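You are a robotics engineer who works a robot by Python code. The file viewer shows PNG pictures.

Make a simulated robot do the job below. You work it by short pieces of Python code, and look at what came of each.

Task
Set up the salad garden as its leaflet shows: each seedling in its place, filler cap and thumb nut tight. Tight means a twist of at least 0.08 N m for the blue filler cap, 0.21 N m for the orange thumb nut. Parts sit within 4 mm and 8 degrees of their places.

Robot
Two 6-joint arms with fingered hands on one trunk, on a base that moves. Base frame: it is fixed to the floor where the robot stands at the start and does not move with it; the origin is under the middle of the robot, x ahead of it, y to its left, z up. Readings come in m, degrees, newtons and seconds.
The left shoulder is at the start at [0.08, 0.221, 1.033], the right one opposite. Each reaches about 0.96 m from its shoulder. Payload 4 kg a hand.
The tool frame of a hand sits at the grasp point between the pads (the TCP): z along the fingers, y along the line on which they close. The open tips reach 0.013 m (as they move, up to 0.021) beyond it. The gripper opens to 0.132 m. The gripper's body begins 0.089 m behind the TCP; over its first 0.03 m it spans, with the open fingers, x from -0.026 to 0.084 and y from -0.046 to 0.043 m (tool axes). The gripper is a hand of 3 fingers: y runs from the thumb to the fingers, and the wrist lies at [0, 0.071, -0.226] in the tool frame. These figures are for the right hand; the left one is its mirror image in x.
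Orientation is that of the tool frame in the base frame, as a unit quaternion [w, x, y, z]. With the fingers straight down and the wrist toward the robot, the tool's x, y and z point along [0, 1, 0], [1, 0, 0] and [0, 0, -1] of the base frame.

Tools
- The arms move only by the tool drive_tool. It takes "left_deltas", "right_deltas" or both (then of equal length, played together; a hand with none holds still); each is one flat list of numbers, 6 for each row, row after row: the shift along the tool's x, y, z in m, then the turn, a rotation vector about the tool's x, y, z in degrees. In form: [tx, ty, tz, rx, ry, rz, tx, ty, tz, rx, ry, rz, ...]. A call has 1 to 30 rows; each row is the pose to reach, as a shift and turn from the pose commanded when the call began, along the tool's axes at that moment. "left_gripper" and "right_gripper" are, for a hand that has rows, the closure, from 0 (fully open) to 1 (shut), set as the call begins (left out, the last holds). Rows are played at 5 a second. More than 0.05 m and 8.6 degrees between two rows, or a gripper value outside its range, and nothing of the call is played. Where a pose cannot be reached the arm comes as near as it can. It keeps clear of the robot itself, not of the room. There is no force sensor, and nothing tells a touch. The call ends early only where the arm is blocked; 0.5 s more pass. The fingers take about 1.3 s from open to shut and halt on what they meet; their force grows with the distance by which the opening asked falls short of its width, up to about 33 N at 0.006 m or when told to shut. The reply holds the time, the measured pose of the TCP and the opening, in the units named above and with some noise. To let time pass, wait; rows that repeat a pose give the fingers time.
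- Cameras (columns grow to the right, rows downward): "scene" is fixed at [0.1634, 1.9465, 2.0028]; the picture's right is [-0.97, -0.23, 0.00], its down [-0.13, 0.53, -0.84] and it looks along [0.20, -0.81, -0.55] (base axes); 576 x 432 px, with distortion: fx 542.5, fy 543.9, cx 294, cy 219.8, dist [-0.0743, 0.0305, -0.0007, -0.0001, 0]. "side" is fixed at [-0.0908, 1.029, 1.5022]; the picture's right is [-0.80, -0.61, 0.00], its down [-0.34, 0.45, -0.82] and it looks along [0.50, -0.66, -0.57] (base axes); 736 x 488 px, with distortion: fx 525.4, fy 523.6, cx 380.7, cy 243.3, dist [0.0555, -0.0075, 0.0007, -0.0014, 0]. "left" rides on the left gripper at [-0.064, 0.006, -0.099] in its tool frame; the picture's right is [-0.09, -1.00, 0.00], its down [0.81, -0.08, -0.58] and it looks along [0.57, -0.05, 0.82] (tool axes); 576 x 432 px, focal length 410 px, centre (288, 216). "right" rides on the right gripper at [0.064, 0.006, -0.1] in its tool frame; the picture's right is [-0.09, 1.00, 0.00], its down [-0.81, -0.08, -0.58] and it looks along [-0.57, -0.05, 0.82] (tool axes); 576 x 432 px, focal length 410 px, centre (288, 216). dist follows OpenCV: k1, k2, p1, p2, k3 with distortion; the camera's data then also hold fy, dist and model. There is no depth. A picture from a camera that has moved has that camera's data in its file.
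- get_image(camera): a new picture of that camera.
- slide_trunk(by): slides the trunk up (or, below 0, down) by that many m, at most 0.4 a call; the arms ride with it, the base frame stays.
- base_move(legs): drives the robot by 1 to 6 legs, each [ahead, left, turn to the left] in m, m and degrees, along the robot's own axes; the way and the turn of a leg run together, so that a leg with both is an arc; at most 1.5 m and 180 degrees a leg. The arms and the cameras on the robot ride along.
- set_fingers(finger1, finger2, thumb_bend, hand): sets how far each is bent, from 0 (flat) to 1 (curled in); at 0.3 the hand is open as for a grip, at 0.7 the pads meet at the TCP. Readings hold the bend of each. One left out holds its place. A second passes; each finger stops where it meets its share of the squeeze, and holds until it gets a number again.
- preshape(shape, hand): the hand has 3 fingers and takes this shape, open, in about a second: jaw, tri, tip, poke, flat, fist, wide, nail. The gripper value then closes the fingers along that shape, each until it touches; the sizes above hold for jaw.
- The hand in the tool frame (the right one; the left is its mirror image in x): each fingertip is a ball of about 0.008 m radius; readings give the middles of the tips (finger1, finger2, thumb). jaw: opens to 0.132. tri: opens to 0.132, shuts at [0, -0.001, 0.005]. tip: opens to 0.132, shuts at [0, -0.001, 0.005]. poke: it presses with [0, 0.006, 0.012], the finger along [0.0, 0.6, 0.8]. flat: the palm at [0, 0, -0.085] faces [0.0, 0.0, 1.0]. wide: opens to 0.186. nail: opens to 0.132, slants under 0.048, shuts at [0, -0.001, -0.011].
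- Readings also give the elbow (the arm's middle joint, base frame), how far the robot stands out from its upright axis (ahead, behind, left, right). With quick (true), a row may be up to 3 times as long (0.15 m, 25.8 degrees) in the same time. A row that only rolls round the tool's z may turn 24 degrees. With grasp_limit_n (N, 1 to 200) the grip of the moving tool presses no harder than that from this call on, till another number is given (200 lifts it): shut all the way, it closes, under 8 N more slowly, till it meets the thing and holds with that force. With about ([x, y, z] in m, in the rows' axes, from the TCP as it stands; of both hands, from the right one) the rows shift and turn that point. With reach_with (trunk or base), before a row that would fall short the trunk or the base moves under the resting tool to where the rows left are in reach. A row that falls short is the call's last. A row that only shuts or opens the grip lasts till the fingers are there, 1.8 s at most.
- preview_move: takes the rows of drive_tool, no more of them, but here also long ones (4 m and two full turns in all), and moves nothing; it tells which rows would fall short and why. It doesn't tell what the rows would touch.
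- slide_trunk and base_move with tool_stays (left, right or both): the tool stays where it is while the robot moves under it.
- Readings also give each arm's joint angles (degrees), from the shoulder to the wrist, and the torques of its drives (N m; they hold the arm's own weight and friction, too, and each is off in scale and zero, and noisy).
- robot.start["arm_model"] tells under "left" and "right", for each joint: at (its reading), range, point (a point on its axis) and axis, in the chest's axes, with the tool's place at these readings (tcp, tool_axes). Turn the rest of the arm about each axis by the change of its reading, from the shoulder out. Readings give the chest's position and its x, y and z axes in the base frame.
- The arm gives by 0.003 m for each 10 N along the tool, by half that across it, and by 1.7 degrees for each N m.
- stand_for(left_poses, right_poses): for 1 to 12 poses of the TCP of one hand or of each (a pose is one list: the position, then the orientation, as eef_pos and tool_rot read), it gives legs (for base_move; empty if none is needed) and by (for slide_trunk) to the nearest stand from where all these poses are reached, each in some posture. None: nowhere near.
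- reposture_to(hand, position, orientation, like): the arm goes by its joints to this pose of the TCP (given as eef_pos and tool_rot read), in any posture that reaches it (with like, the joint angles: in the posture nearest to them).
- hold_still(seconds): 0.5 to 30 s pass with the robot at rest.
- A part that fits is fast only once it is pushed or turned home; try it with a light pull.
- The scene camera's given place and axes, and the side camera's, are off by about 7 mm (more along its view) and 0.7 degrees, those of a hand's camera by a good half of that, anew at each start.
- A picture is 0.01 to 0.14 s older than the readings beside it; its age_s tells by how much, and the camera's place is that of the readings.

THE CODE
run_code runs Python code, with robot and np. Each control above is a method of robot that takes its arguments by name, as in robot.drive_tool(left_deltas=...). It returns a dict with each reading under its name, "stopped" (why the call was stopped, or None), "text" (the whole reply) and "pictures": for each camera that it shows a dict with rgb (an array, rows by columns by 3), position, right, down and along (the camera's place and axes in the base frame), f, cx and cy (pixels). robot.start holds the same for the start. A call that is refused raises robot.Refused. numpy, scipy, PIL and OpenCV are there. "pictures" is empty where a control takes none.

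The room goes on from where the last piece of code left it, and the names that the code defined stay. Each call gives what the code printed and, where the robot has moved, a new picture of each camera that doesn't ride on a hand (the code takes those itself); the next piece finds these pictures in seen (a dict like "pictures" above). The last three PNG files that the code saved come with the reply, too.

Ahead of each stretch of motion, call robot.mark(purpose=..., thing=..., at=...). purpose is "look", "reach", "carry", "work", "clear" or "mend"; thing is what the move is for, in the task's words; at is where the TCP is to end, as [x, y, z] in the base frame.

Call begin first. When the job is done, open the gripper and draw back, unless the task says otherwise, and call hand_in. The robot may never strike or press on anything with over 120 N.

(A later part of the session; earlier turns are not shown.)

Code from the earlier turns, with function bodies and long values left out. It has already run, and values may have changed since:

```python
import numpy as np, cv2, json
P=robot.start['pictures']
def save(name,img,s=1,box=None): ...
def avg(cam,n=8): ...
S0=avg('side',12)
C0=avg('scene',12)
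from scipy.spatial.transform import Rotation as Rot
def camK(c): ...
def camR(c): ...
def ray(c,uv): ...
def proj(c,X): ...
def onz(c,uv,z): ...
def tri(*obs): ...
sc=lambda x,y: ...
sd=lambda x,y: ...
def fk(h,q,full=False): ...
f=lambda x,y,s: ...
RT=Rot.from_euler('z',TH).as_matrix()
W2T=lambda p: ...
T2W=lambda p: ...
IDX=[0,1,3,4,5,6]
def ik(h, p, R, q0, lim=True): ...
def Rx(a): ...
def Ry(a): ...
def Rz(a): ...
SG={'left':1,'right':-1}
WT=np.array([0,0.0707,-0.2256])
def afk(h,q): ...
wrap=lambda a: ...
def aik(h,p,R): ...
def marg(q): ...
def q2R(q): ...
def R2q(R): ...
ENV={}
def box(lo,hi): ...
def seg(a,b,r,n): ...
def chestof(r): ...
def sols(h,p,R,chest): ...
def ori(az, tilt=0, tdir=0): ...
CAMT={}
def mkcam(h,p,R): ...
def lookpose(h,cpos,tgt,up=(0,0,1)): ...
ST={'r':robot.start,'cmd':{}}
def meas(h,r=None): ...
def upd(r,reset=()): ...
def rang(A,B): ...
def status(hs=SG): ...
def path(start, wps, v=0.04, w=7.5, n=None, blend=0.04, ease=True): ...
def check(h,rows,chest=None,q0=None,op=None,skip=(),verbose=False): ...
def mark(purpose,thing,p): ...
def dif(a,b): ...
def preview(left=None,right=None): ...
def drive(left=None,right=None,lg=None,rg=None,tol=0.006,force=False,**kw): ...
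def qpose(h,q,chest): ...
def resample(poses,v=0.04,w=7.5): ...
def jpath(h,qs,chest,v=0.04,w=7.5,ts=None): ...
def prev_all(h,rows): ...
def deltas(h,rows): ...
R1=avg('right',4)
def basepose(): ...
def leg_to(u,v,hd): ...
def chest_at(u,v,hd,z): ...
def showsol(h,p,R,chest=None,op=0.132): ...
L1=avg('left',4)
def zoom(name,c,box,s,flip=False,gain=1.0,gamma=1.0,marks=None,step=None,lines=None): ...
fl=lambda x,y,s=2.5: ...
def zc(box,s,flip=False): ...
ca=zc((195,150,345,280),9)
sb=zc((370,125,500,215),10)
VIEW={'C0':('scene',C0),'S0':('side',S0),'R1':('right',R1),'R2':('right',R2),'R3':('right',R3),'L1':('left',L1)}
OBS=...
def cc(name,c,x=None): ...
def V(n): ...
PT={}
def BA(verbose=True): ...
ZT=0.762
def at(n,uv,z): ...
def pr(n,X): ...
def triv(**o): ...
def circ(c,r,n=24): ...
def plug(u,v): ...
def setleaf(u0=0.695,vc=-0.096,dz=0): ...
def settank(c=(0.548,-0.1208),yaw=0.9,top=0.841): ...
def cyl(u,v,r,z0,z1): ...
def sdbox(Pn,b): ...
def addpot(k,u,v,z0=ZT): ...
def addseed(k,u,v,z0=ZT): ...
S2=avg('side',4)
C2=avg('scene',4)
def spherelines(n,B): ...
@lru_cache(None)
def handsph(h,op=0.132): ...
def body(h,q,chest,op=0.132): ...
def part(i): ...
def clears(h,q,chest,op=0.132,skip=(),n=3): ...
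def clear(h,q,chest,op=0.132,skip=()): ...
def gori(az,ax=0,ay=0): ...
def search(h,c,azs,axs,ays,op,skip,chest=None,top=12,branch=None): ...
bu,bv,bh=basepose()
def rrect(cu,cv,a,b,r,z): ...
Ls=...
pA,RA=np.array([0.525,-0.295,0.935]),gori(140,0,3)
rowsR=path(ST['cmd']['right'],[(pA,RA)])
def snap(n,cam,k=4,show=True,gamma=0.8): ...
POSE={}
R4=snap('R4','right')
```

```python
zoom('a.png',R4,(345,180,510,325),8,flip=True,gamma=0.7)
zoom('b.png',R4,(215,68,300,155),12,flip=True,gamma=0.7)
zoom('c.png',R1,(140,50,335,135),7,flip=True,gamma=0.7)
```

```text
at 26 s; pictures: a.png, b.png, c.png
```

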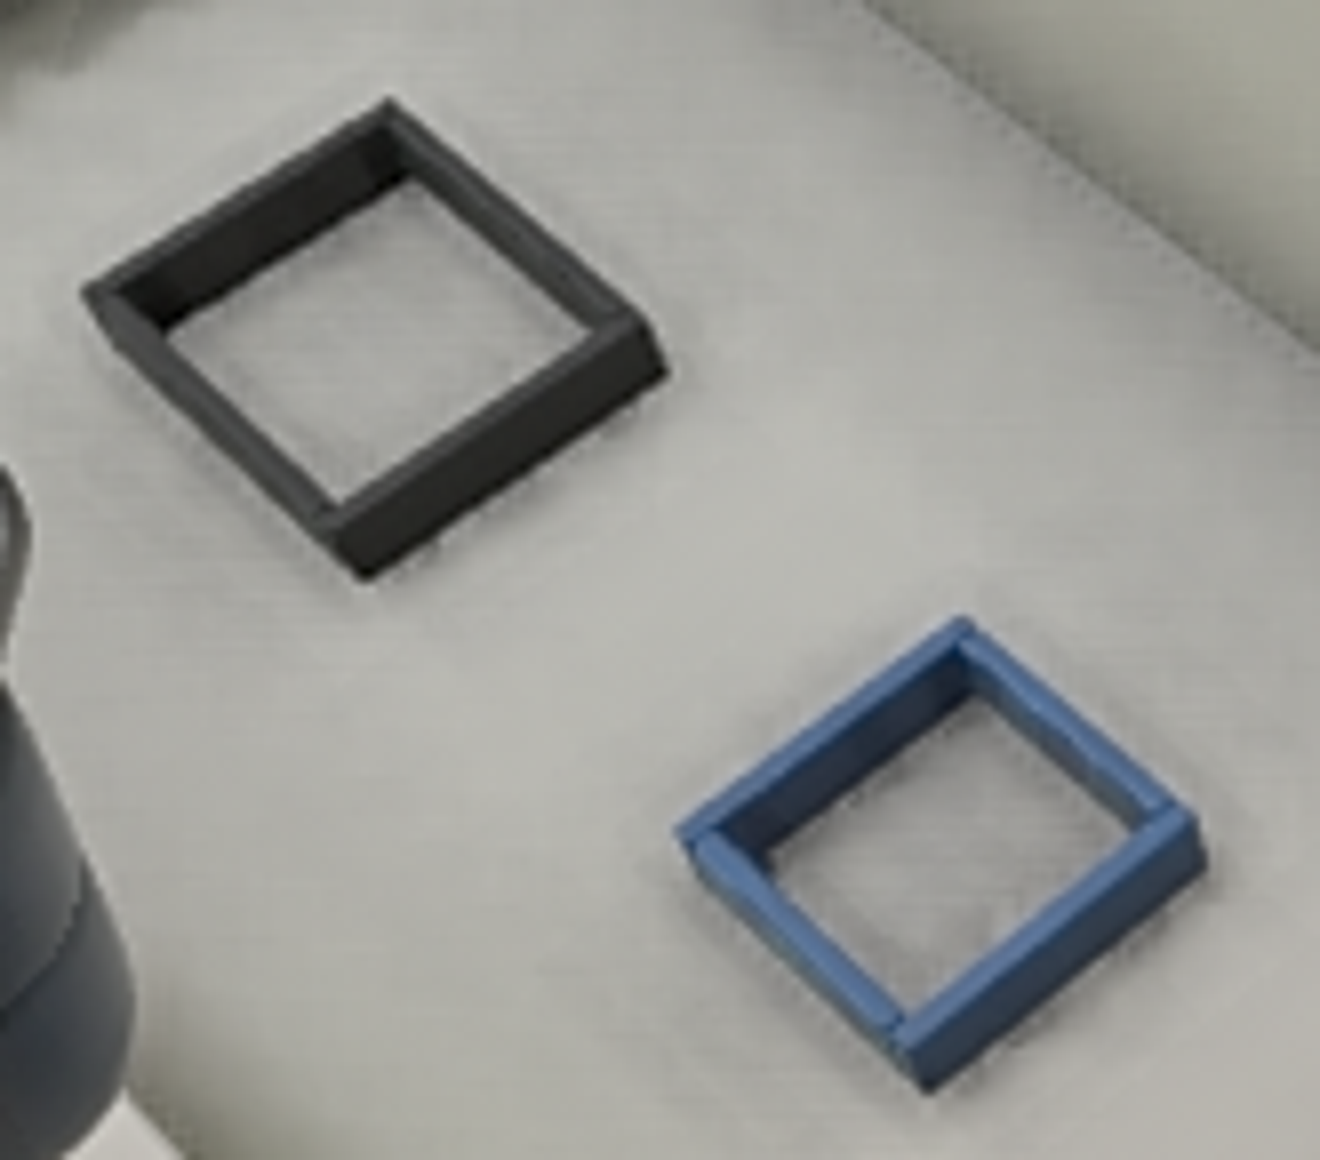

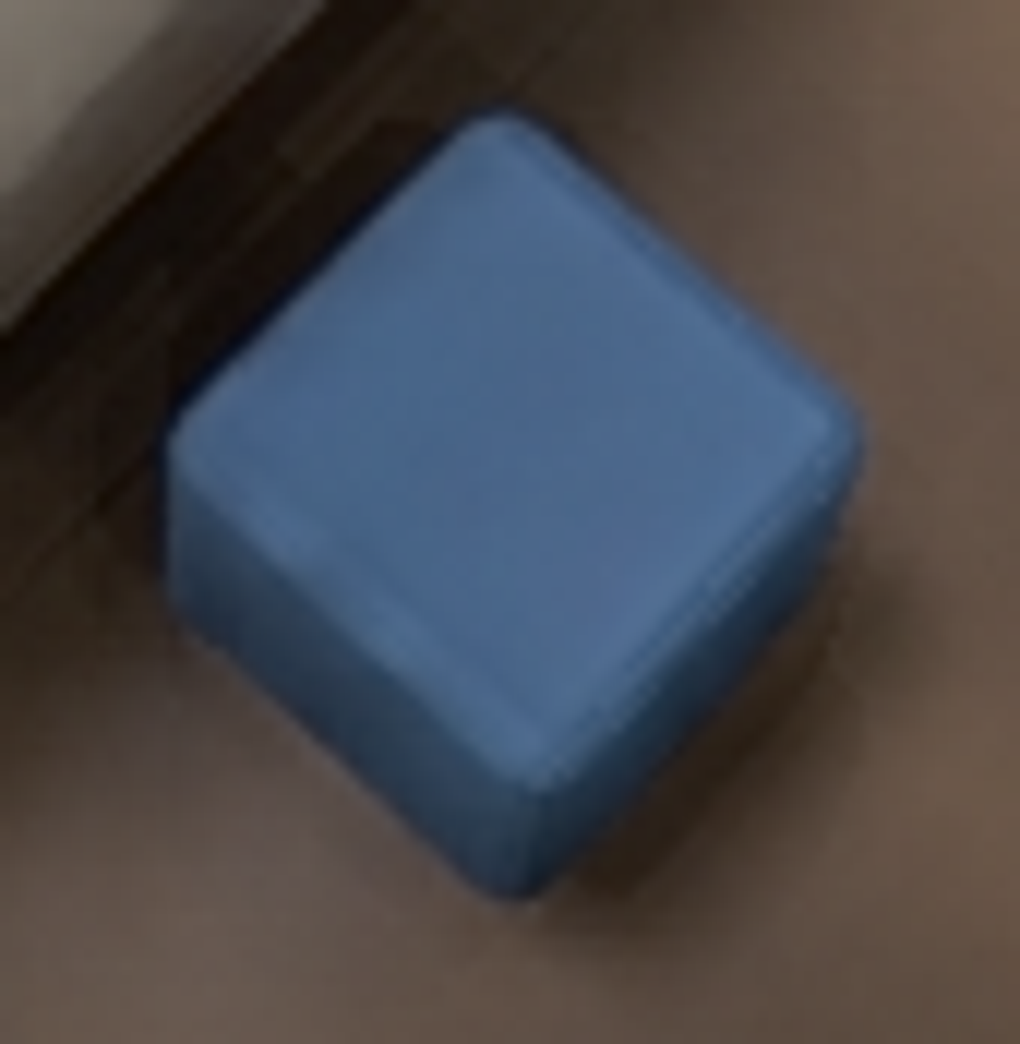

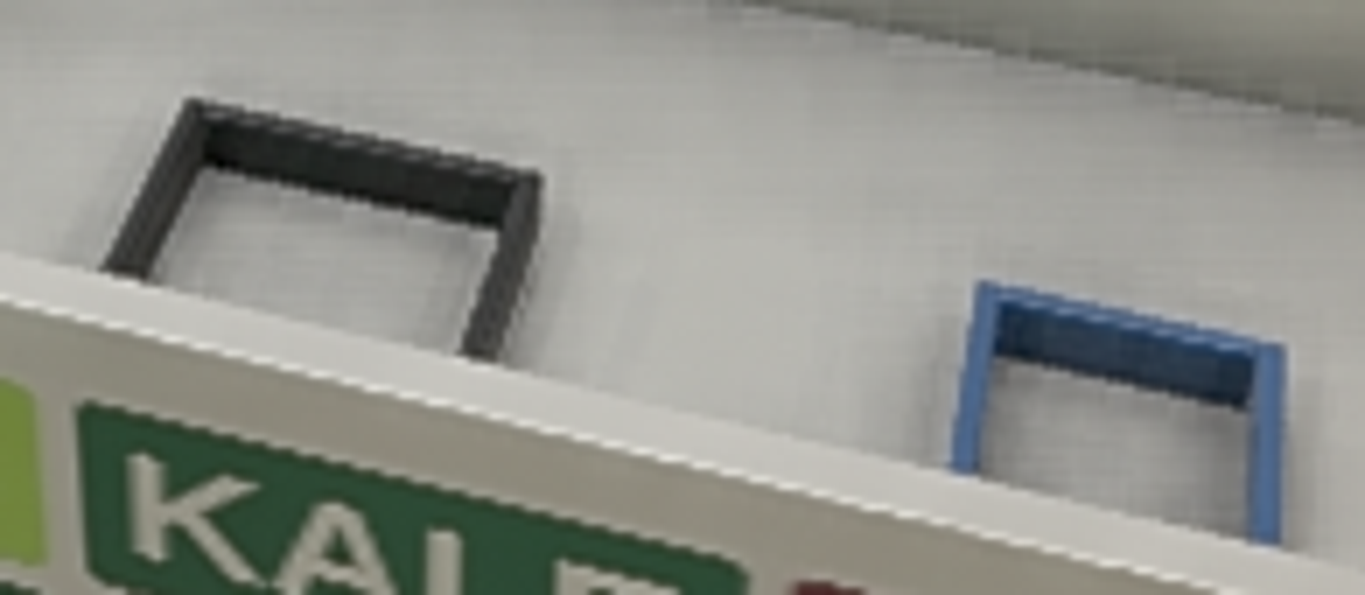

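```python
za=zc((345,180,510,325),8,True);zb=zc((215,68,300,155),12,True);z1=zc((140,50,335,135),7,True)
def ob(k,**kw): OBS.setdefault(k,{}).update(kw)
ob('blueBL',R4=za(963,614),R1=z1(977,280));ob('blueBR',R4=za(1199,813),R1=z1(1286,345))
ob('blkBL',R4=za(390,95),R1=z1(187,96));ob('blkBR',R4=za(648,318),R1=z1(543,173))
ob('tankBR',R4=fl(899,432));ob('tankFR',R4=fl(411,886));ob('sockBL',R4=fl(558,110));ob('sockBR',R4=fl(624,149))
ob('pabnut',R4=fl(1018,199));ob('p7cap',R4=fl(1220,124));ob('leafBR',R4=fl(1118,540))
ob('potE',R4=fl(1147,744),S0=sb(533,370),C0=ca(933,198))
ob('pabcap',R4=fl(1044,395),R3=fl(701,897));ob('pabred',R4=fl(1088,324),R3=fl(713,824));ob('pfincap',R4=fl(679,132),R3=fl(216,786),R2=fl(1111,932))
del OBS['tankBL']['R1']
BA()
zc_=np.mean([PT[k][2] for k in('blueBL','blueBR','blkBL','blkBR')]);print(zc_)
print('blue outer',[at('R4',za(*p),zc_) for p in[(963,614),(1199,813),(912,1060),(673,834)]])
print('blue inner',[at('R4',za(*p),zc_) for p in[(958,645),(1160,812),(905,1020),(712,835)]])
print('black outer',[at('R4',za(*p),zc_) for p in[(390,95),(648,318),(332,538),(80,291)]])
print('floor',[at('R4',za(*p),0.766) for p in[(1210,862),(928,1094),(670,372),(365,583)]])
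for z in(0.782,0.786,0.79,0.794):print('block',z,[at('R4',zb(*p),z) for p in[(500,92),(880,425),(540,805),(152,437)]],at('R4',zb(515,915),ZT),at('R4',zb(160,595),ZT))
```

```text
scene [-2.8  0.6 10.4] [-0.13 -0.32 -0.45] +- [4.4 4.  6.4] [0.11 0.11 0.18]
side [-1.7  1.  -5.4] [-0.    0.31 -0.36] +- [3.3 3.2 3.7] [0.14 0.13 0.16]
left [-1.   0.4  1.8] [-0.4   0.33  0.14] +- [1.8 1.6 1.9] [0.19 0.21 0.18]
right [-0.1  1.  -3.2] [0.05 0.1  0.52] +- [1.4 1.6 1.3] [0.14 0.14 0.12]
C0 rms 0.61 [('tabBR', 2.2)]
S0 rms 0.49 []
R1 rms 9.04 [('p7cap', 39.4)]
R2 rms 0.37 []
R3 rms 19.36 [('p7cap', 69.8)]
L1 rms 0.87 [('tabBR', 2.3)]
R4 rms 5.71 [('p7cap', 22.1)]
tankFL [0.4702 0.0158 0.8423]
tankBL [0.6199 0.0189 0.8417]
tankBR [ 0.6244 -0.2593  0.8411]
tankFR [ 0.4757 -0.263   0.8422]
sockBL [ 0.6483 -0.1057  0.8421]
sockBR [ 0.6494 -0.1334  0.8421]
leafBL [0.6956 0.1113 0.7666]
leafBR [ 0.6927 -0.3072  0.7664]
leafTL [0.8441 0.1123 1.0259]
leafTR [ 0.8428 -0.3091  1.0248]
leafbackL [0.8872 0.1117 0.7647]
p9nut [0.719  0.0536 0.8076]
p1TL [0.8276 0.1004 0.9991]
pfinnut [ 0.7359 -0.0786  0.8376]
pabnut [ 0.7292 -0.2238  0.8285]
p7cap [ 0.9617 -0.1813  0.7147]
p6cap [ 0.7518 -0.0674  0.8703]
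dhole [0.583  0.0778 0.7781]
dBR [0.5813 0.1376 0.7777]
potA [0.9288 0.2944 0.8032]
stripeN [0.6961 0.1873 0.7771]
stripeF [0.8656 0.1834 0.7764]
nut [ 0.9292 -0.05    0.7756]
pumptop [0.9331 0.1093 0.7906]
potB [ 0.7084 -0.3639  0.804 ]
blueBL [ 0.5657 -0.1431  0.7763]
blueBR [ 0.566  -0.1787  0.7774]
tabBR [ 0.9725 -0.4876  0.7638]
tabFL [0.4365 0.3305 0.7625]
tabBL [0.9685 0.3376 0.7629]
tabFR [ 0.4472 -0.4927  0.7629]
blkBL [ 0.5648 -0.0429  0.7783]
blkBR [ 0.5658 -0.09    0.7781]
potE [ 0.6185 -0.3479  0.8046]
pabcap [ 0.706  -0.2624  0.7883]
pabred [ 0.7178 -0.2627  0.8115]
pfincap [ 0.7104 -0.0924  0.7947]
0.7775134338081953
blue outer [array([ 0.5651, -0.1438,  0.7775]), array([ 0.5662, -0.1785,  0.7775]), array([ 0.5306, -0.1805,  0.7775]), array([ 0.5297, -0.1448,  0.7775])]
blue inner [array([ 0.5624, -0.1465,  0.7775]), array([ 0.5637, -0.1758,  0.7775]), array([ 0.5327, -0.1767,  0.7775]), array([ 0.5323, -0.1475,  0.7775])]
black outer [array([ 0.5651, -0.042 ,  0.7775]), array([ 0.566 , -0.0894,  0.7775]), array([ 0.5266, -0.091 ,  0.7775]), array([ 0.5261, -0.0434,  0.7775])]
floor [array([ 0.5669, -0.1767,  0.766 ]), array([ 0.5315, -0.1776,  0.766 ]), array([ 0.5668, -0.0866,  0.766 ]), array([ 0.5277, -0.0877,  0.766 ])]
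block 0.782 [array([ 0.573 , -0.2765,  0.782 ]), array([ 0.5732, -0.304 ,  0.782 ]), array([ 0.5454, -0.3044,  0.782 ]), array([ 0.5453, -0.2765,  0.782 ])] [ 0.5449 -0.3049  0.762 ] [ 0.5439 -0.2786  0.762 ]
block 0.786 [array([ 0.5716, -0.2775,  0.786 ]), array([ 0.5718, -0.3045,  0.786 ]), array([ 0.5444, -0.3049,  0.786 ]), array([ 0.5443, -0.2774,  0.786 ])] [ 0.5449 -0.3049  0.762 ] [ 0.5439 -0.2786  0.762 ]
block 0.79 [array([ 0.5702, -0.2784,  0.79  ]), array([ 0.5703, -0.305 ,  0.79  ]), array([ 0.5434, -0.3054,  0.79  ]), array([ 0.5433, -0.2784,  0.79  ])] [ 0.5449 -0.3049  0.762 ] [ 0.5439 -0.2786  0.762 ]
block 0.794 [array([ 0.5688, -0.2793,  0.794 ]), array([ 0.5689, -0.3055,  0.794 ]), array([ 0.5424, -0.3059,  0.794 ]), array([ 0.5423, -0.2793,  0.794 ])] [ 0.5449 -0.3049  0.762 ] [ 0.5439 -0.2786  0.762 ]
at 26 s; pictures: none, as the robot has not moved
```

```python
del OBS['p7cap']['R4'];BA(False)
def raw(h,c,R,chest):
    p=np.array(c)-R@[0,0,0.005];s=aik(h,chest[1].T@(p-chest[0]),chest[1].T@R)
    s=[q for q in s[:2] if q[5]<0]
    return s[0].round(0).astype(int)[IDX].tolist() if s else None
ch=chestof(ST['r'])
for c_ in (ch,chest_at(0.186,-0.02,0,1.432),chest_at(0.186,-0.12,0,1.432),chest_at(0.186,0.16,0,1.432)):
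  print(c_[0])
  for az in (180,0):
    for ay in (-15,-8,0,8,15):
        R=gori(az,0,ay);print(az,ay,'wrist',(R@WT).round(2),raw('right',[0.558,-0.291,0.781],R,c_),raw('right',[0.548,-0.162,0.786],R,c_),raw('right',[0.55,-0.23,0.88],R,c_))
```

```text
scene [-3.   0.3 11.3] [-0.15 -0.32 -0.47] +- [4.4 4.  6.5] [0.11 0.11 0.18]
side [-1.9  0.6 -5.1] [-0.04  0.31 -0.37] +- [3.3 3.2 3.7] [0.14 0.13 0.16]
left [-0.9  0.2  1.6] [-0.36  0.34  0.14] +- [1.8 1.6 1.9] [0.19 0.21 0.18]
right [ 0.5  1.4 -2.9] [0.1  0.12 0.55] +- [1.4 1.6 1.2] [0.14 0.14 0.12]
C0 rms 0.62 [('tabBR', 2.3)]
S0 rms 0.49 []
R1 rms 0.44 []
R2 rms 0.37 []
R3 rms 0.41 []
L1 rms 0.82 [('tabBR', 2.1)]
R4 rms 0.35 []
[ 0.1565 -0.0198  1.4324]
180 -15 wrist [-0.07 -0.06  0.22] [23, -15, 102, 32, -56, 152] [-5, -20, 107, 12, -45, -175] [11, -20, 122, 21, -65, 172]
180 -8 wrist [-0.07 -0.03  0.22] [18, -17, 104, 22, -52, 157] [-11, -20, 108, -1, -47, -166] [5, -20, 124, 10, -63, 177]
180 0 wrist [-0.07  0.    0.23] [11, -18, 106, 10, -48, 165] [-18, -19, 107, -15, -50, -156] [-3, -21, 124, -2, -63, -177]
180 8 wrist [-0.07  0.03  0.22] [4, -19, 106, -5, -46, 175] [-25, -17, 105, -26, -56, -150] [-10, -20, 123, -14, -65, -171]
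180 15 wrist [-0.07  0.06  0.22] [-2, -19, 105, -18, -47, -176] [-30, -15, 103, -34, -60, -146] [-16, -19, 122, -24, -67, -167]
0 -15 wrist [0.07 0.06 0.22] [-2, 3, 84, -13, -127, 3] [-20, 5, 83, 2, -130, 26] [-10, 2, 102, -8, -145, 11]
0 -8 wrist [0.07 0.03 0.22] [2, 3, 85, -10, -128, -3] [-16, 3, 85, 6, -129, 21] [-6, 2, 103, -3, -145, 7]
0 0 wrist [0.07 0.   0.23] [7, 3, 85, -6, -128, -9] [-12, 2, 87, 9, -128, 15] [-2, 1, 104, 2, -145, 3]
0 8 wrist [ 0.07 -0.03  0.22] [12, 4, 84, -2, -128, -15] [-7, 1, 88, 13, -128, 9] [3, 1, 103, 7, -145, -2]
0 15 wrist [ 0.07 -0.06  0.22] [15, 5, 82, 1, -129, -21] [-3, 1, 87, 17, -127, 3] [7, 2, 102, 12, -145, -6]
[ 0.1895 -0.019   1.432 ]
180 -15 wrist [-0.07 -0.06  0.22] [27, -20, 106, 34, -57, 147] [-5, -26, 110, 12, -44, -175] [13, -25, 126, 22, -64, 169]
180 -8 wrist [-0.07 -0.03  0.22] [21, -22, 108, 25, -52, 153] [-12, -25, 111, -3, -45, -164] [6, -26, 127, 11, -62, 175]
180 0 wrist [-0.07  0.    0.23] [13, -23, 109, 11, -47, 162] [-20, -24, 110, -17, -50, -153] [-3, -26, 128, -2, -62, -177]
180 8 wrist [-0.07  0.03  0.22] [5, -24, 109, -4, -45, 174] [-28, -22, 109, -28, -56, -146] [-11, -26, 127, -15, -63, -170]
180 15 wrist [-0.07  0.06  0.22] [-2, -24, 108, -18, -45, -175] [-33, -19, 106, -36, -62, -142] [-18, -24, 125, -25, -66, -164]
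0 -15 wrist [0.07 0.06 0.22] [-1, -3, 90, -13, -128, 2] [-21, 0, 89, 4, -130, 28] [-11, -3, 107, -7, -146, 12]
0 -8 wrist [0.07 0.03 0.22] [3, -3, 91, -10, -128, -4] [-17, -2, 91, 7, -130, 23] [-7, -4, 109, -3, -146, 8]
0 0 wrist [0.07 0.   0.23] [8, -2, 91, -7, -128, -10] [-13, -3, 93, 10, -129, 16] [-2, -4, 109, 2, -146, 3]
0 8 wrist [ 0.07 -0.03  0.22] [13, -1, 90, -3, -129, -17] [-7, -4, 93, 14, -128, 9] [4, -4, 109, 7, -146, -2]
0 15 wrist [ 0.07 -0.06  0.22] [17, 0, 87, 0, -130, -23] [-3, -4, 93, 17, -128, 3] [8, -3, 108, 11, -146, -7]
[ 0.1895 -0.119   1.432 ]
180 -15 wrist [-0.07 -0.06  0.22] [3, -24, 108, 19, -45, 174] [-29, -21, 107, -12, -45, -140] [-13, -25, 126, 3, -58, -162]
180 -8 wrist [-0.07 -0.03  0.22] [-4, -24, 109, 5, -45, -175] [-35, -19, 107, -21, -52, -135] [-20, -24, 126, -8, -62, -156]
180 0 wrist [-0.07  0.    0.23] [-13, -23, 109, -11, -47, -163] [-40, -16, 105, -29, -60, -131] [-27, -22, 125, -19, -67, -151]
180 8 wrist [-0.07  0.03  0.22] [-20, -22, 108, -24, -52, -153] [-45, -13, 102, -35, -67, -130] [-34, -19, 123, -28, -73, -148]
180 15 wrist [-0.07  0.06  0.22] [-26, -20, 106, -33, -57, -148] [-49, -10, 98, -40, -73, -130] [-39, -17, 120, -35, -78, -147]
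0 -15 wrist [0.07 0.06 0.22] [-17, 0, 88, 0, -130, 22] [-34, 7, 80, 14, -127, 44] [-26, 2, 102, 10, -145, 37]
0 -8 wrist [0.07 0.03 0.22] [-13, -1, 90, 3, -129, 17] [-31, 5, 84, 17, -126, 39] [-22, 0, 104, 14, -144, 33]
0 0 wrist [0.07 0.   0.23] [-8, -2, 91, 6, -129, 10] [-27, 2, 87, 21, -124, 33] [-17, -1, 107, 18, -143, 28]
0 8 wrist [ 0.07 -0.03  0.22] [-3, -3, 91, 10, -128, 3] [-23, 0, 89, 24, -123, 27] [-12, -3, 108, 23, -141, 23]
0 15 wrist [ 0.07 -0.06  0.22] [2, -3, 90, 13, -128, -3] [-19, -1, 90, 28, -122, 21] [-8, -3, 108, 27, -141, 18]
[0.1895 0.161  1.432 ]
180 -15 wrist [-0.07 -0.06  0.22] [53, -2, 90, 41, -75, 126] [38, -17, 105, 37, -65, 138] [47, -10, 114, 38, -84, 141]
180 -8 wrist [-0.07 -0.03  0.22] [50, -6, 94, 37, -70, 125] [33, -20, 107, 31, -59, 141] [44, -13, 118, 32, -79, 140]
180 0 wrist [-0.07  0.    0.23] [46, -9, 98, 32, -63, 125] [26, -22, 110, 21, -52, 146] [39, -16, 121, 25, -73, 141]
180 8 wrist [-0.07  0.03  0.22] [42, -13, 101, 26, -55, 126] [18, -24, 110, 8, -46, 155] [33, -20, 123, 17, -66, 142]
180 15 wrist [-0.07  0.06  0.22] [38, -15, 102, 19, -48, 129] [11, -25, 110, -6, -43, 166] [28, -22, 124, 8, -60, 146]
0 -15 wrist [0.07 0.06 0.22] [25, 3, 84, -31, -117, -27] [7, -4, 92, -20, -127, -8] [17, -1, 105, -33, -136, -29]
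0 -8 wrist [0.07 0.03 0.22] [29, 5, 82, -27, -119, -32] [11, -3, 93, -17, -127, -14] [21, 0, 105, -30, -137, -35]
0 0 wrist [0.07 0.   0.23] [33, 8, 79, -24, -120, -39] [16, -2, 92, -13, -128, -21] [26, 2, 103, -25, -139, -40]
0 8 wrist [ 0.07 -0.03  0.22] [36, 11, 75, -20, -122, -44] [21, -1, 90, -10, -129, -27] [30, 4, 100, -21, -141, -45]
0 15 wrist [ 0.07 -0.06  0.22] [39, 14, 70, -17, -123, -49] [25, 1, 87, -7, -130, -33] [33, 6, 96, -18, -143, -49]
at 26 s; pictures: none, as the robot has not moved
```

```python
def campose(h,c):
    t,Rc=CAMT[h];R=RT.T@camR(c).T@Rc.T;return W2T(c['position'])-R@t,R
def now(h,k=4):
    ps=[campose(h,robot.get_image(camera=h)['pictures'][h]) for i in range(k)]
    return np.mean([p for p,R in ps],0),Rot.from_matrix([R for p,R in ps]).mean().as_matrix()
for h in SG:
    print(h,'cmd',ST['cmd'][h][0],'reading',meas(h)[0],'now',[campose(h,robot.get_image(camera=h)['pictures'][h])[0] for i in range(3)])
ENV['block']=box([0.544,-0.305,ZT],[0.572,-0.277,0.788])
for s in np.linspace(0,1,4):
    c_=chest_at(0.151+0.035*s,-0.019-0.101*s,0,1.432)
    for h in SG: print(h,showsol(h,*ST['cmd'][h],chest=c_)[0])
```

```text
left cmd [0.8185 0.274  0.9939] reading [0.8172 0.2735 0.9941] now [array([0.82  , 0.2755, 0.9929]), array([0.82  , 0.2755, 0.9929]), array([0.82  , 0.2755, 0.9929])]
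right cmd [ 0.525 -0.295  0.935] reading [ 0.5254 -0.2955  0.9326] now [array([ 0.5248, -0.2951,  0.9338]), array([ 0.5248, -0.2951,  0.9338]), array([ 0.5248, -0.2951,  0.9338])]
left ([10, 34, 0, 76, -3, -87, -151], (0.089, 'back', 'finger'))
right ([0, -19, 0, 131, -27, -82, -145], (0.08, 'tankF', 'finger'))
left ([14, 33, 0, 77, -1, -88, -155], (0.089, 'back', 'finger'))
right ([-8, -20, 0, 132, -30, -85, -138], (0.08, 'tankF', 'finger'))
left ([17, 33, 0, 78, 0, -88, -158], (0.089, 'back', 'finger'))
right ([-16, -21, 0, 133, -34, -89, -131], (0.078, 'rwall', 'elbow'))
left ([21, 33, 0, 78, 2, -88, -161], (0.089, 'back', 'finger'))
right ([-25, -21, 0, 133, -37, -94, -124], (0.032, 'rwall', 'elbow'))
at 26 s; pictures: none, as the robot has not moved
```

```python
for h,c in(('right',R4),('right',robot.get_image(camera='right')['pictures']['right']),('left',robot.get_image(camera='left')['pictures']['left'])):
    p,R=meas(h);print(h,R.T@(W2T(c['position'])-p),'\n',R.T@RT.T@camR(c).T)
print(P['left']['position'],robot.start['left_eef_pos'])
zoom('a.png',C0,(330,200,576,330),5.5,gamma=0.8,lines=[pr('C0',[[0.6,-0.49,0],[-0.8,-0.49,0]]),pr('C0',[[0.6,-0.51,0],[-0.8,-0.51,0]])])
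zoom('b.png',S2,(440,250,700,420),5,gamma=0.8,lines=[pr('S2',[[0.6,-0.49,0],[-0.3,-0.49,0]]),pr('S2',[[0.6,-0.51,0],[-0.3,-0.51,0]])])
```

```text
right [ 0.0639  0.0065 -0.1002] 
 [[-0.0921 -0.8142 -0.5732]
 [ 0.9958 -0.0751 -0.0533]
 [ 0.0003 -0.5757  0.8177]]
right [ 0.0639  0.0065 -0.1002] 
 [[-0.0921 -0.8142 -0.5732]
 [ 0.9958 -0.0751 -0.0533]
 [ 0.0003 -0.5757  0.8177]]
left [-0.0639  0.0043 -0.0994] 
 [[-0.0923  0.8139  0.5737]
 [-0.9957 -0.0757 -0.0528]
 [ 0.0004 -0.5761  0.8174]]
[0.2585 0.3342 0.5708] [0.2804, 0.4286, 0.5028]
at 26 s; pictures: a.png, b.png
```

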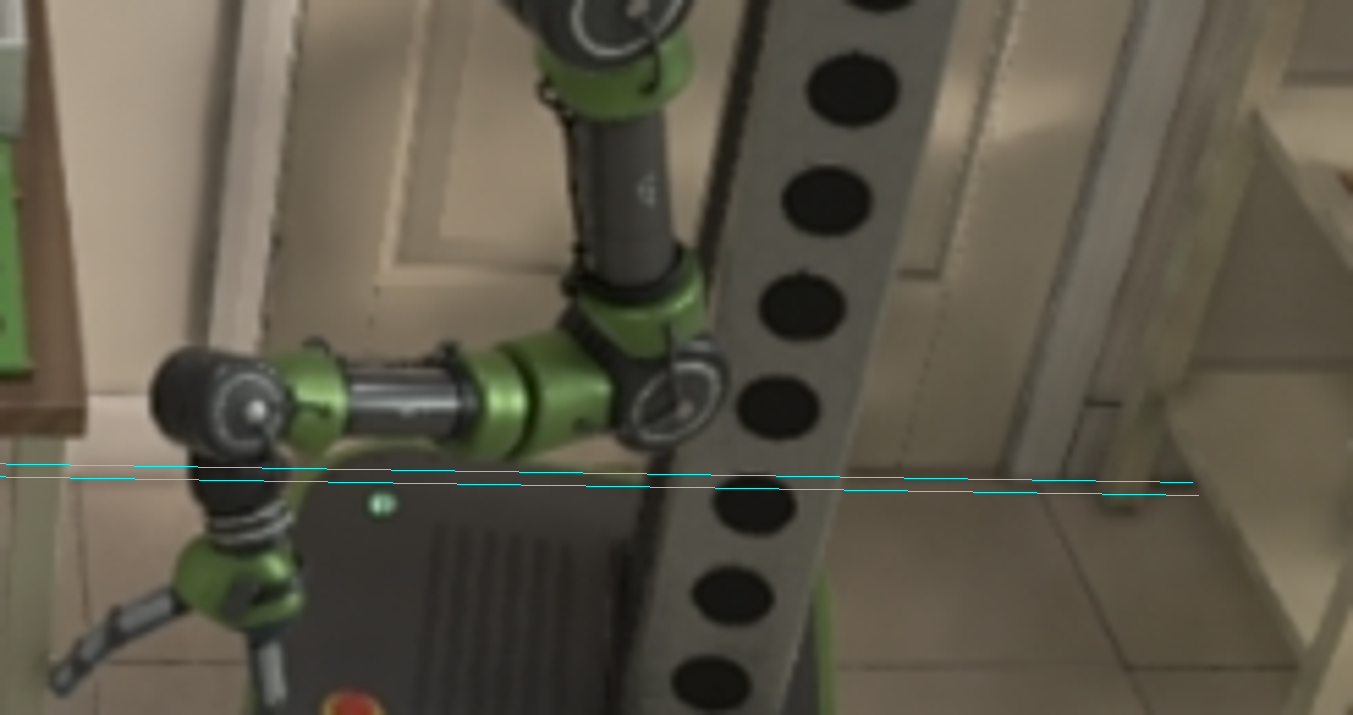

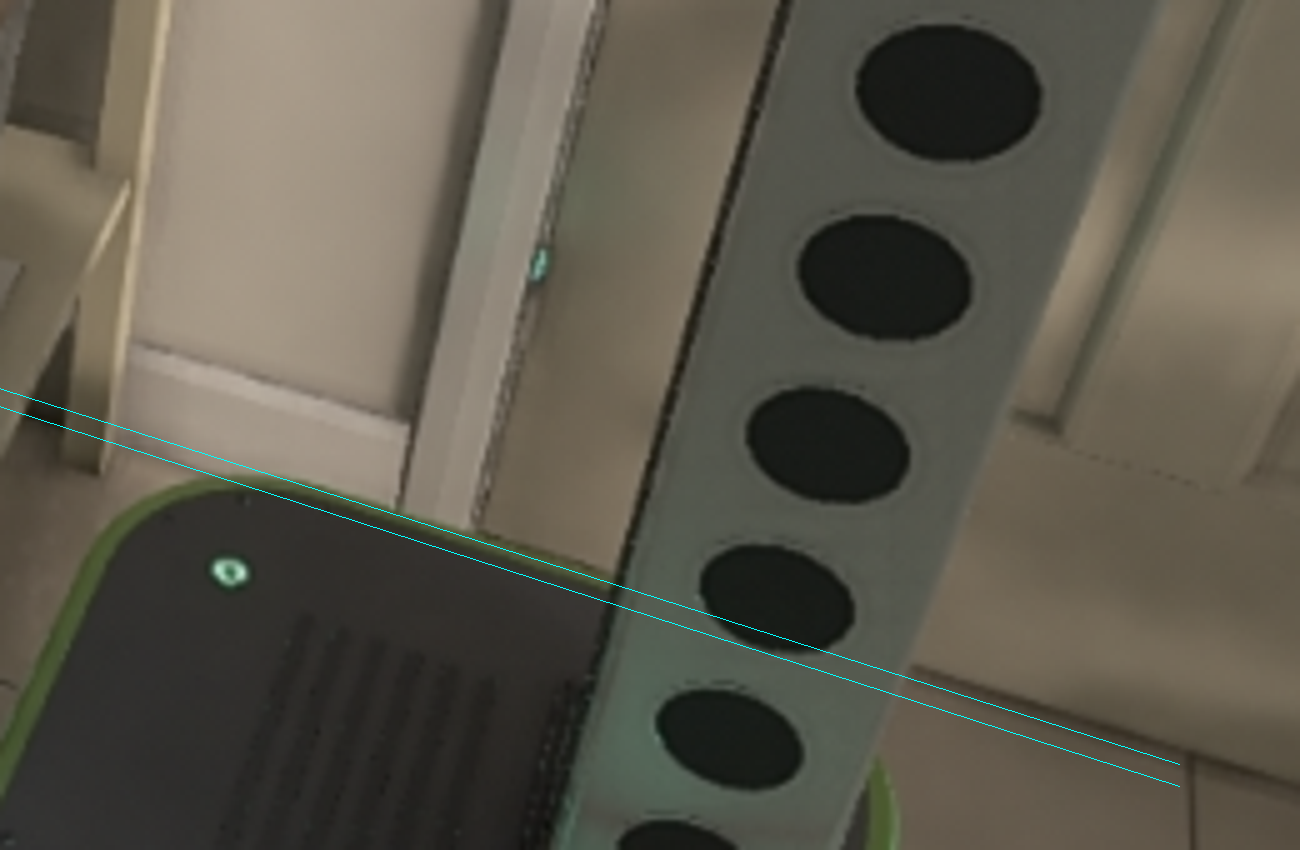

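```python
c=robot.get_image(camera='left')['pictures']['left'];print(L1['position'],c['position'],L1['along'],c['along'],S0['position'])
CAMT['right']=(np.array([0.0639,0.0063,-0.0997]),CAMT['right'][1]);CAMT['left']=(np.array([-0.0639,0.0063,-0.0997]),CAMT['left'][1])
for h,sx in(('right',1),('left',-1)):
    A=np.array([[-0.0921,-0.8142*sx,-0.5732*sx],[0.9958*sx,-0.0751,-0.0533],[0,-0.5757,0.8177]]);u_,s_,vt_=np.linalg.svd(A);CAMT[h]=(CAMT[h][0],u_@vt_);print(np.linalg.det(A))
lg=leg_to(0.184,-0.115,0);print(lg)
mark('reach','blue block',ST['cmd']['right'][0])
old=dict(ST['cmd'])
r=upd(robot.base_move(legs=[lg],tool_stays='both'));status();print(basepose(),r['stands out'])
for h in SG: print(h,now(h,1)[0])
```

```text
[0.6955 0.5154 1.0793] [0.6958 0.5155 1.0793] [ 0.3942 -0.5966 -0.6991] [ 0.3943 -0.5966 -0.699 ] [-0.0908  1.029   1.5022]
1.000062241932
1.000062241932
[0.03313708827013834, -0.09634090397720271, 0.0]
left p [0.8171 0.2734 0.9927] err mm [-1.3 -0.5 -1.2] rot [ 0.3  0.  -0. ] open 0.1314 q [20.8, 32.8, 0.0, 78.9, 1.5, -88.4, -161.2]
right p [ 0.5252 -0.2965  0.9323] err mm [ 0.2 -1.5 -2.7] rot [-0.1 -0.3 -0. ] open 0.1316 q [-24.8, -21.4, 0.0, 132.8, -36.9, -92.9, -124.4]
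t 29.3 stopped None chest [ 0.1888 -0.117   1.4342]
(np.float64(0.18605472770099077), np.float64(-0.11884884643996413), np.float64(-0.09999999999999964)) [0.702, 0.29, 0.502, 0.333]
left [0.8175 0.2755 0.9938]
right [ 0.5259 -0.2964  0.9327]
at 29 s; pictures: scene, side
```

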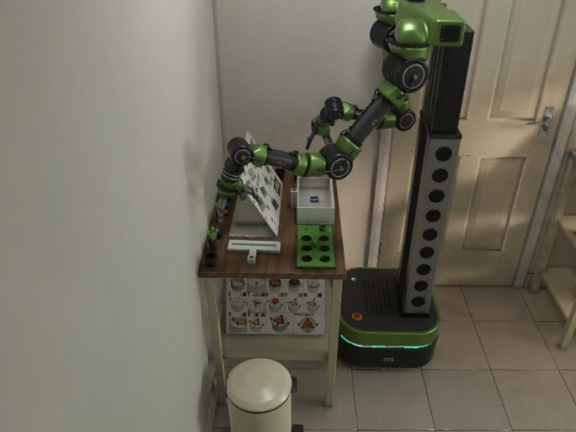

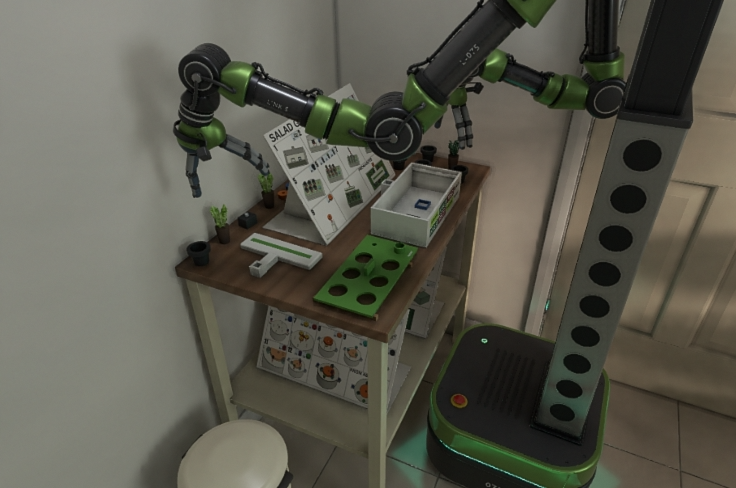

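```python
LOG=[]
def logerr(h):
    pc,Rc=ST['cmd'][h];e1=meas(h)[0]-pc;e2=now(h,1)[0]-pc
    q=np.array(ST['r'][h+'_joint angles']);e3=qpose(h,q,chestof(ST['r']))[0]-pc
    LOG.append((h,ST['r']['clock'],e1,e2,e3));print(h,'err read',(e1*1000).round(1),'cam',(e2*1000).round(1),'fk',(e3*1000).round(1))
def G(op): return float(np.clip(1-op/0.132,0,1))
Rb=gori(180.3)
rowsR=path(ST['cmd']['right'],[([0.556,-0.293,0.895],gori(175)),([0.558,-0.293,0.845],Rb)],v=0.03,w=7)
check('right',rowsR,op=0.06)
mark('reach','blue block',[0.558,-0.291,0.786])
drive(right=rowsR,rg=G(0.05));status(['right']);logerr('right');print(ST['r']['right_fingertips'],ST['r']['right_bend'])
R5=snap('R5','right')
```

```text
right rows 8 clear (0.011, 'tankR', 'finger', 7) joint margin 5.5 max step 7.4 end q [ -12.  -24.    0.  119.   -9.  -56. -166.]
EXTRA {"right joints allow a turn about the tool's z of": [100.0, 0.0]}
right p [ 0.5583 -0.2959  0.8421] err mm [ 0.3 -2.9 -2.9] rot [-0.2 -0.1 -0.3] open 0.0489 q [-11.3, -24.4, 0.0, 119.6, -8.7, -55.7, -166.7]
t 31.5 stopped None chest [ 0.1891 -0.1174  1.4342]
right err read [ 0.3 -2.9 -2.9] cam [ 0.9 -2.8 -2.2] fk [-0.8 -2.5 -0.3]
[[0.0123, 0.0324, 0.0045], [-0.0124, 0.0319, 0.005], [0.0005, -0.0329, 0.0042]] [0.55, 0.55, 0.55]
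at 32 s; pictures: scene, side, R5.png
```

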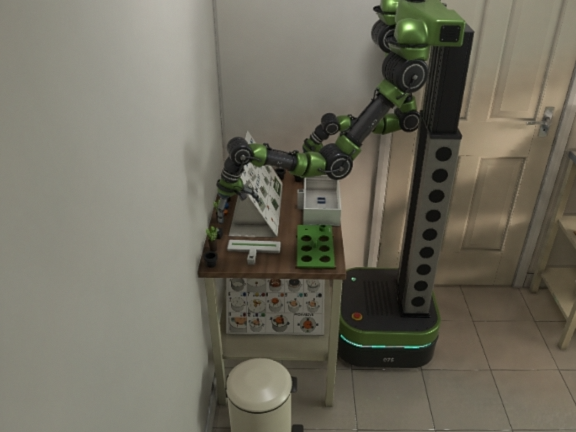

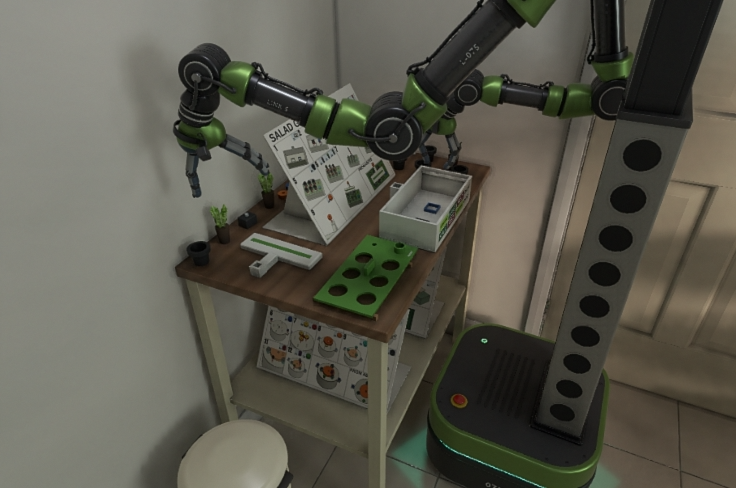

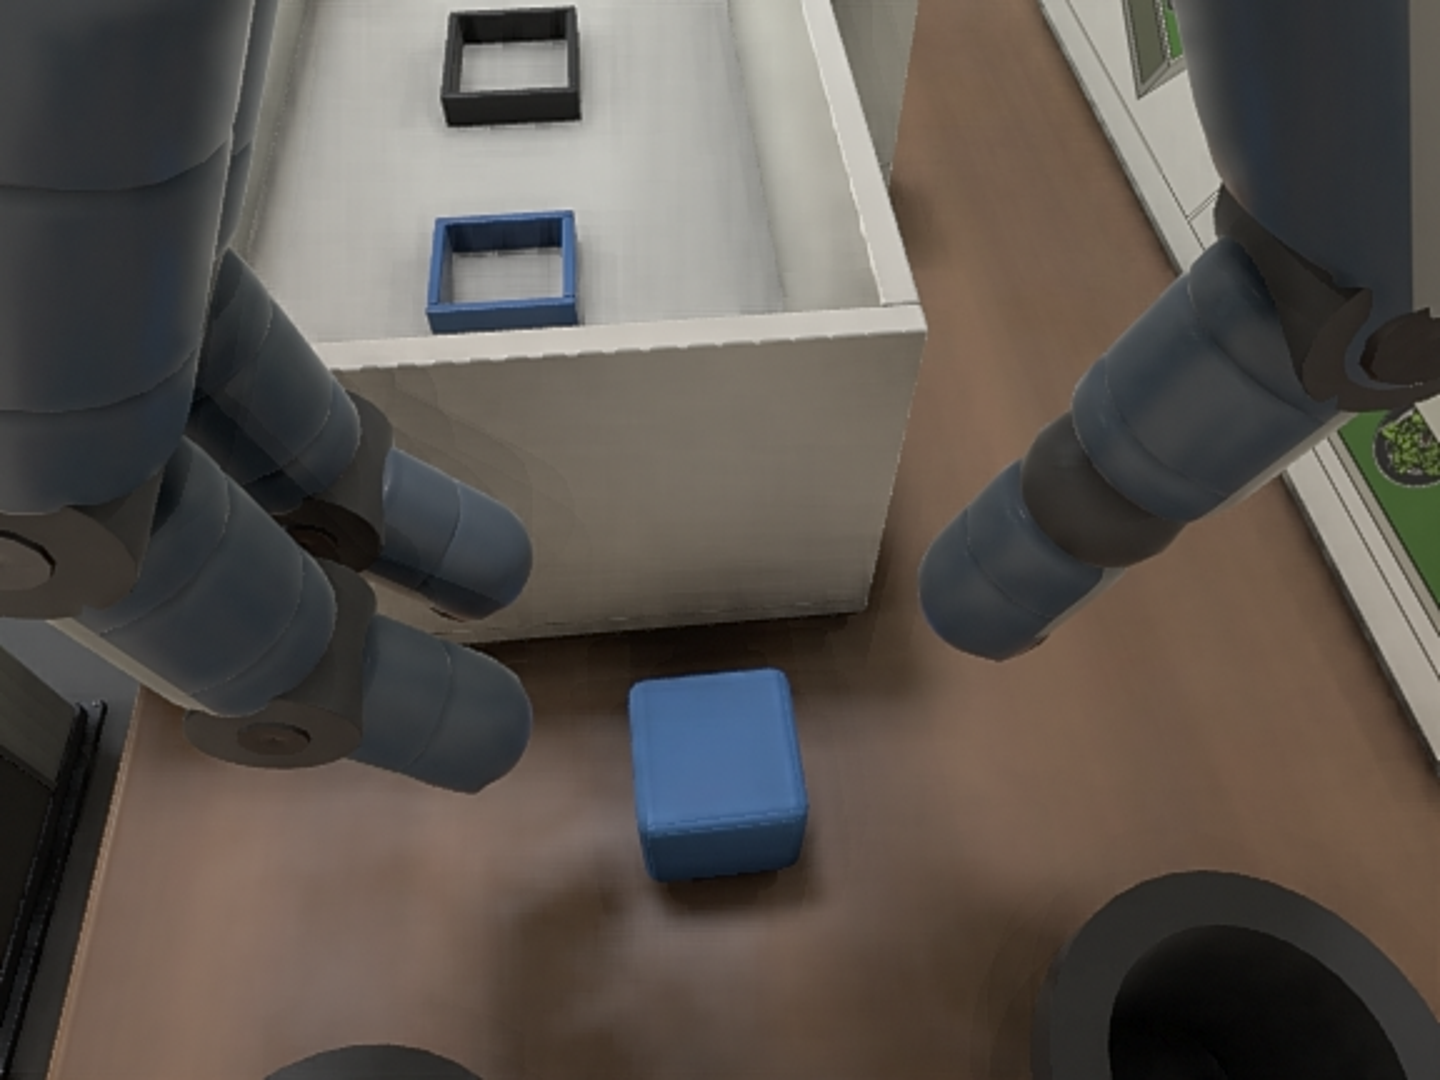

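```python
S3=snap('S3','side',6,False);C3=snap('C3','scene',6,False)
save('d1.png',dif(S2['rgb'],S3['rgb']),3,(160,60,520,360))
zoom('a.png',C3,(195,150,355,280),8,gamma=0.7)
print('BR',at('R5',fl(927,329),0.842),at('R5',fl(868,608),ZT))
print('blue',[at('R5',fl(*p),0.7775) for p in[(435,217),(573,210),(577,303),(426,313)]])
print('black',[at('R5',fl(*p),0.7775) for p in[(448,9),(577,5),(581,92),(440,99)]])
print('block',[at('R5',fl(*p),0.786) for p in[(626,681),(786,666),(808,813),(641,832)]])
```

```text
BR [ 0.5919 -0.2539  0.842 ] [ 0.5929 -0.2526  0.762 ]
blue [array([ 0.4997, -0.1351,  0.7775]), array([ 0.5351, -0.1359,  0.7775]), array([ 0.5355, -0.171 ,  0.7775]), array([ 0.4998, -0.1709,  0.7775])]
black [array([ 0.4975, -0.0322,  0.7775]), array([ 0.5379, -0.0339,  0.7775]), array([ 0.5382, -0.0824,  0.7775]), array([ 0.4979, -0.0818,  0.7775])]
block [array([ 0.5432, -0.2771,  0.786 ]), array([ 0.5711, -0.2769,  0.786 ]), array([ 0.5711, -0.3034,  0.786 ]), array([ 0.5443, -0.3039,  0.786 ])]
at 32 s; pictures: d1.png, a.png
```

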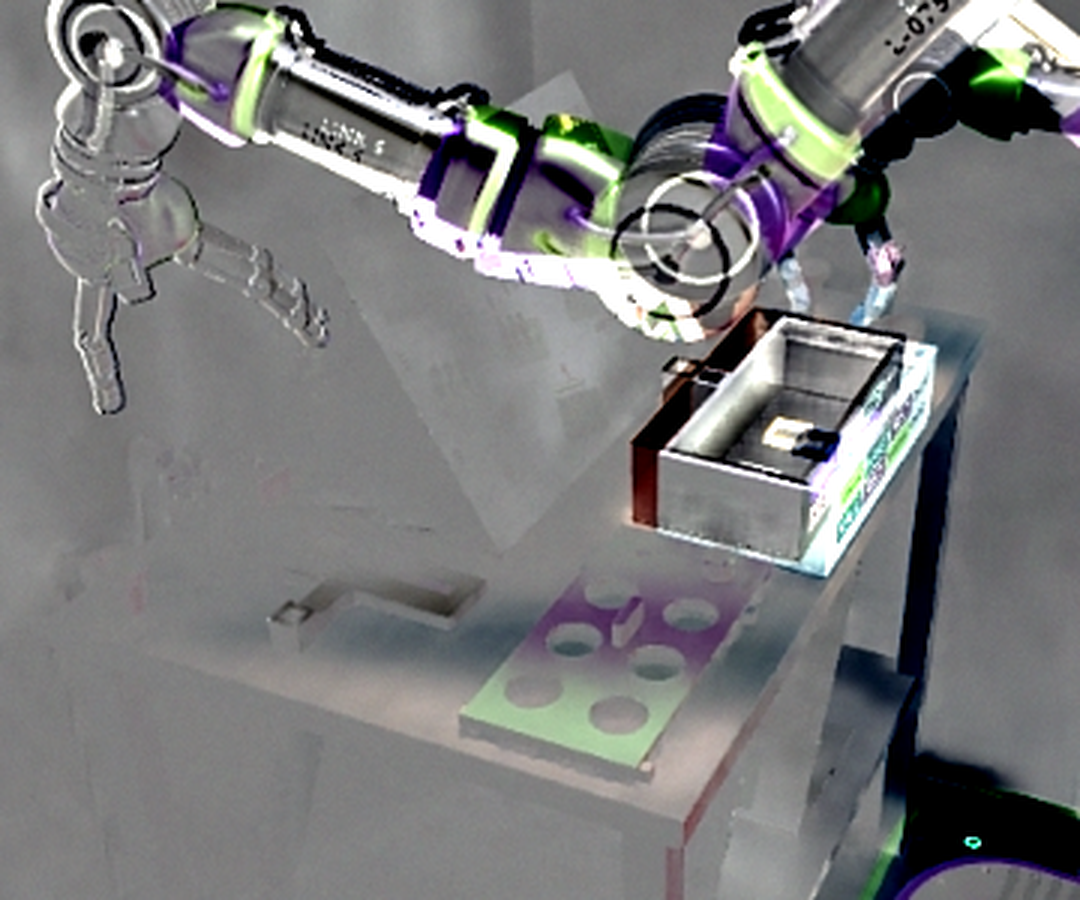

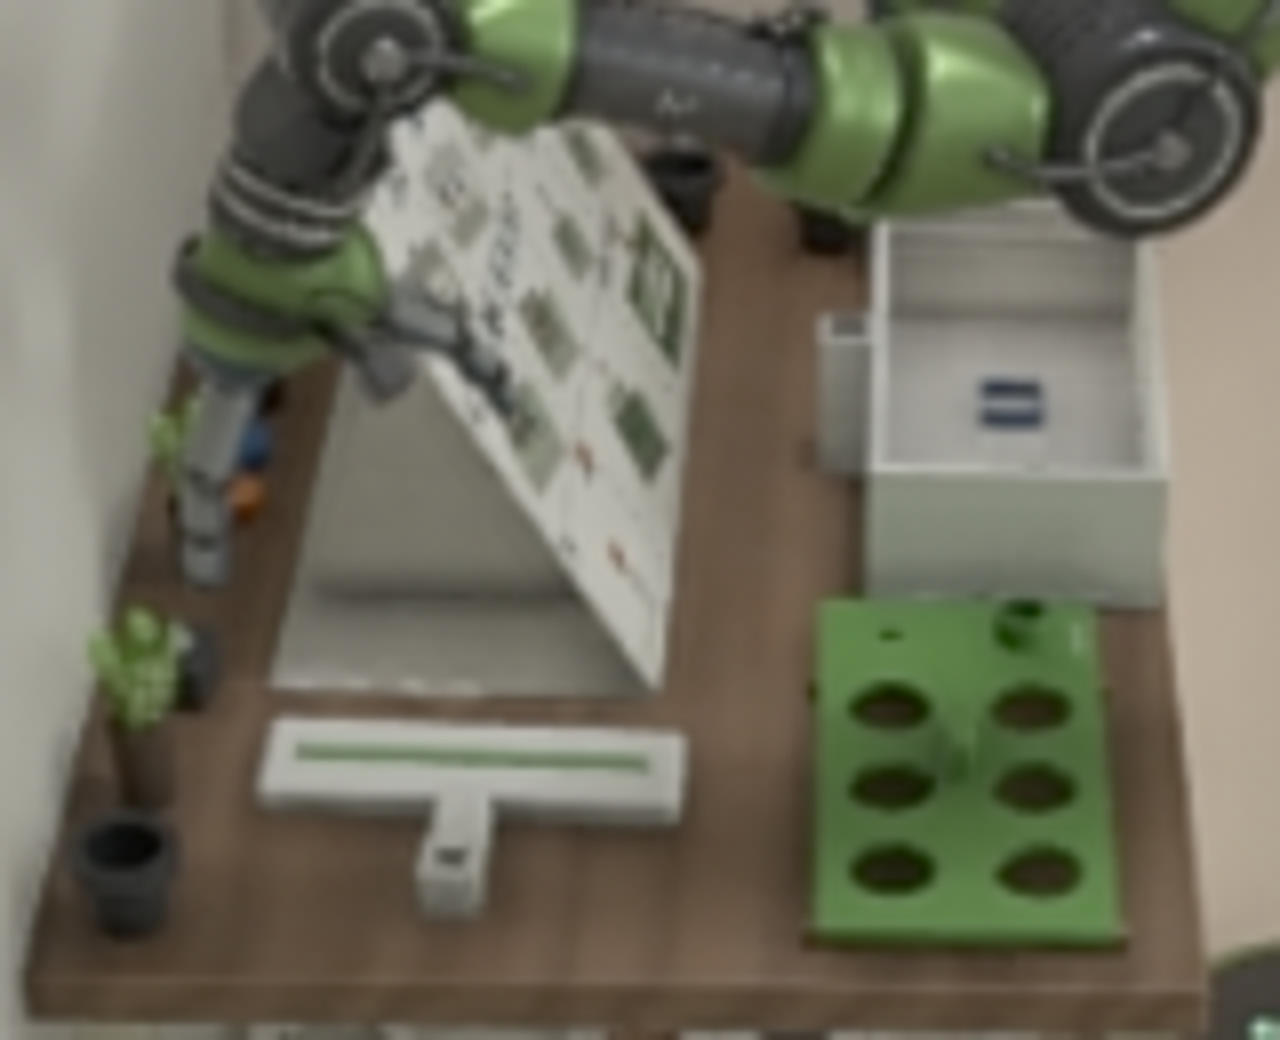

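```python
settank((0.518,-0.1135),-0.3)
def toolcam(h):
    t,Rc=CAMT[h];return cc(h,dict(position=t,right=Rc[:,0],down=Rc[:,1],along=Rc[:,2],f=410.2,cx=288.,cy=216.))
def onplane(c,uv,k,val): o,v=ray(c,uv);return o+v*(val-o[k])/v[k]
tc=toolcam('right')
for nm,p,x in(('f1 DIP',(275,738),0.0205),('f1 PIP',(0,560),0.022),('f2 DIP',(315,540),-0.0035),('th PIP',(1402,352),0.011),('th DIPmid',(1098,492),0.0)):
    print(nm,onplane(tc,fl(*p),0,x))
tips=np.array(ST['r']['right_fingertips'])
def ballline(c,X,r):
    X=np.array(X,float);d=X-c['position'];D=np.linalg.norm(d);d/=D;a=np.cross(d,[0,0,1.]);a/=np.linalg.norm(a);b=np.cross(d,a);t=np.linspace(0,2*np.pi,40)
    rr=r*np.sqrt(1-(r/D)**2);return proj(c,X-d*r*r/D+rr*(np.outer(np.cos(t),a)+np.outer(np.sin(t),b)))
zoom('a.png',R5,(130,90,480,290),4,flip=True,gamma=0.7,lines=[ballline(tc,t,0.008) for t in tips])
zoom('b.png',S3,(410,90,490,190),10,gamma=0.6)
print('frame',W2T(onplane(dict(V('S2'),position=W2T(V('S2')['position']),right=W2T(V('S2')['right']),down=W2T(V('S2')['down']),along=W2T(V('S2')['along'])),zc((440,250,700,420),5)(400,505),1,-0.49)@RT.T),
 onplane(dict(V('S2'),position=W2T(V('S2')['position']),right=W2T(V('S2')['right']),down=W2T(V('S2')['down']),along=W2T(V('S2')['along'])),zc((440,250,700,420),5)(475,520),1,-0.49))
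```

```text
f1 DIP [ 0.0205  0.0449 -0.0138]
f1 PIP [ 0.022   0.0508 -0.0469]
f2 DIP [-0.0035  0.0448 -0.0121]
th PIP [ 0.011  -0.0526 -0.0443]
th DIPmid [ 0.     -0.0407 -0.0135]
frame [ 0.2371 -0.49    0.03  ] [ 0.1824 -0.49    0.0387]
at 32 s; pictures: a.png, b.png
```

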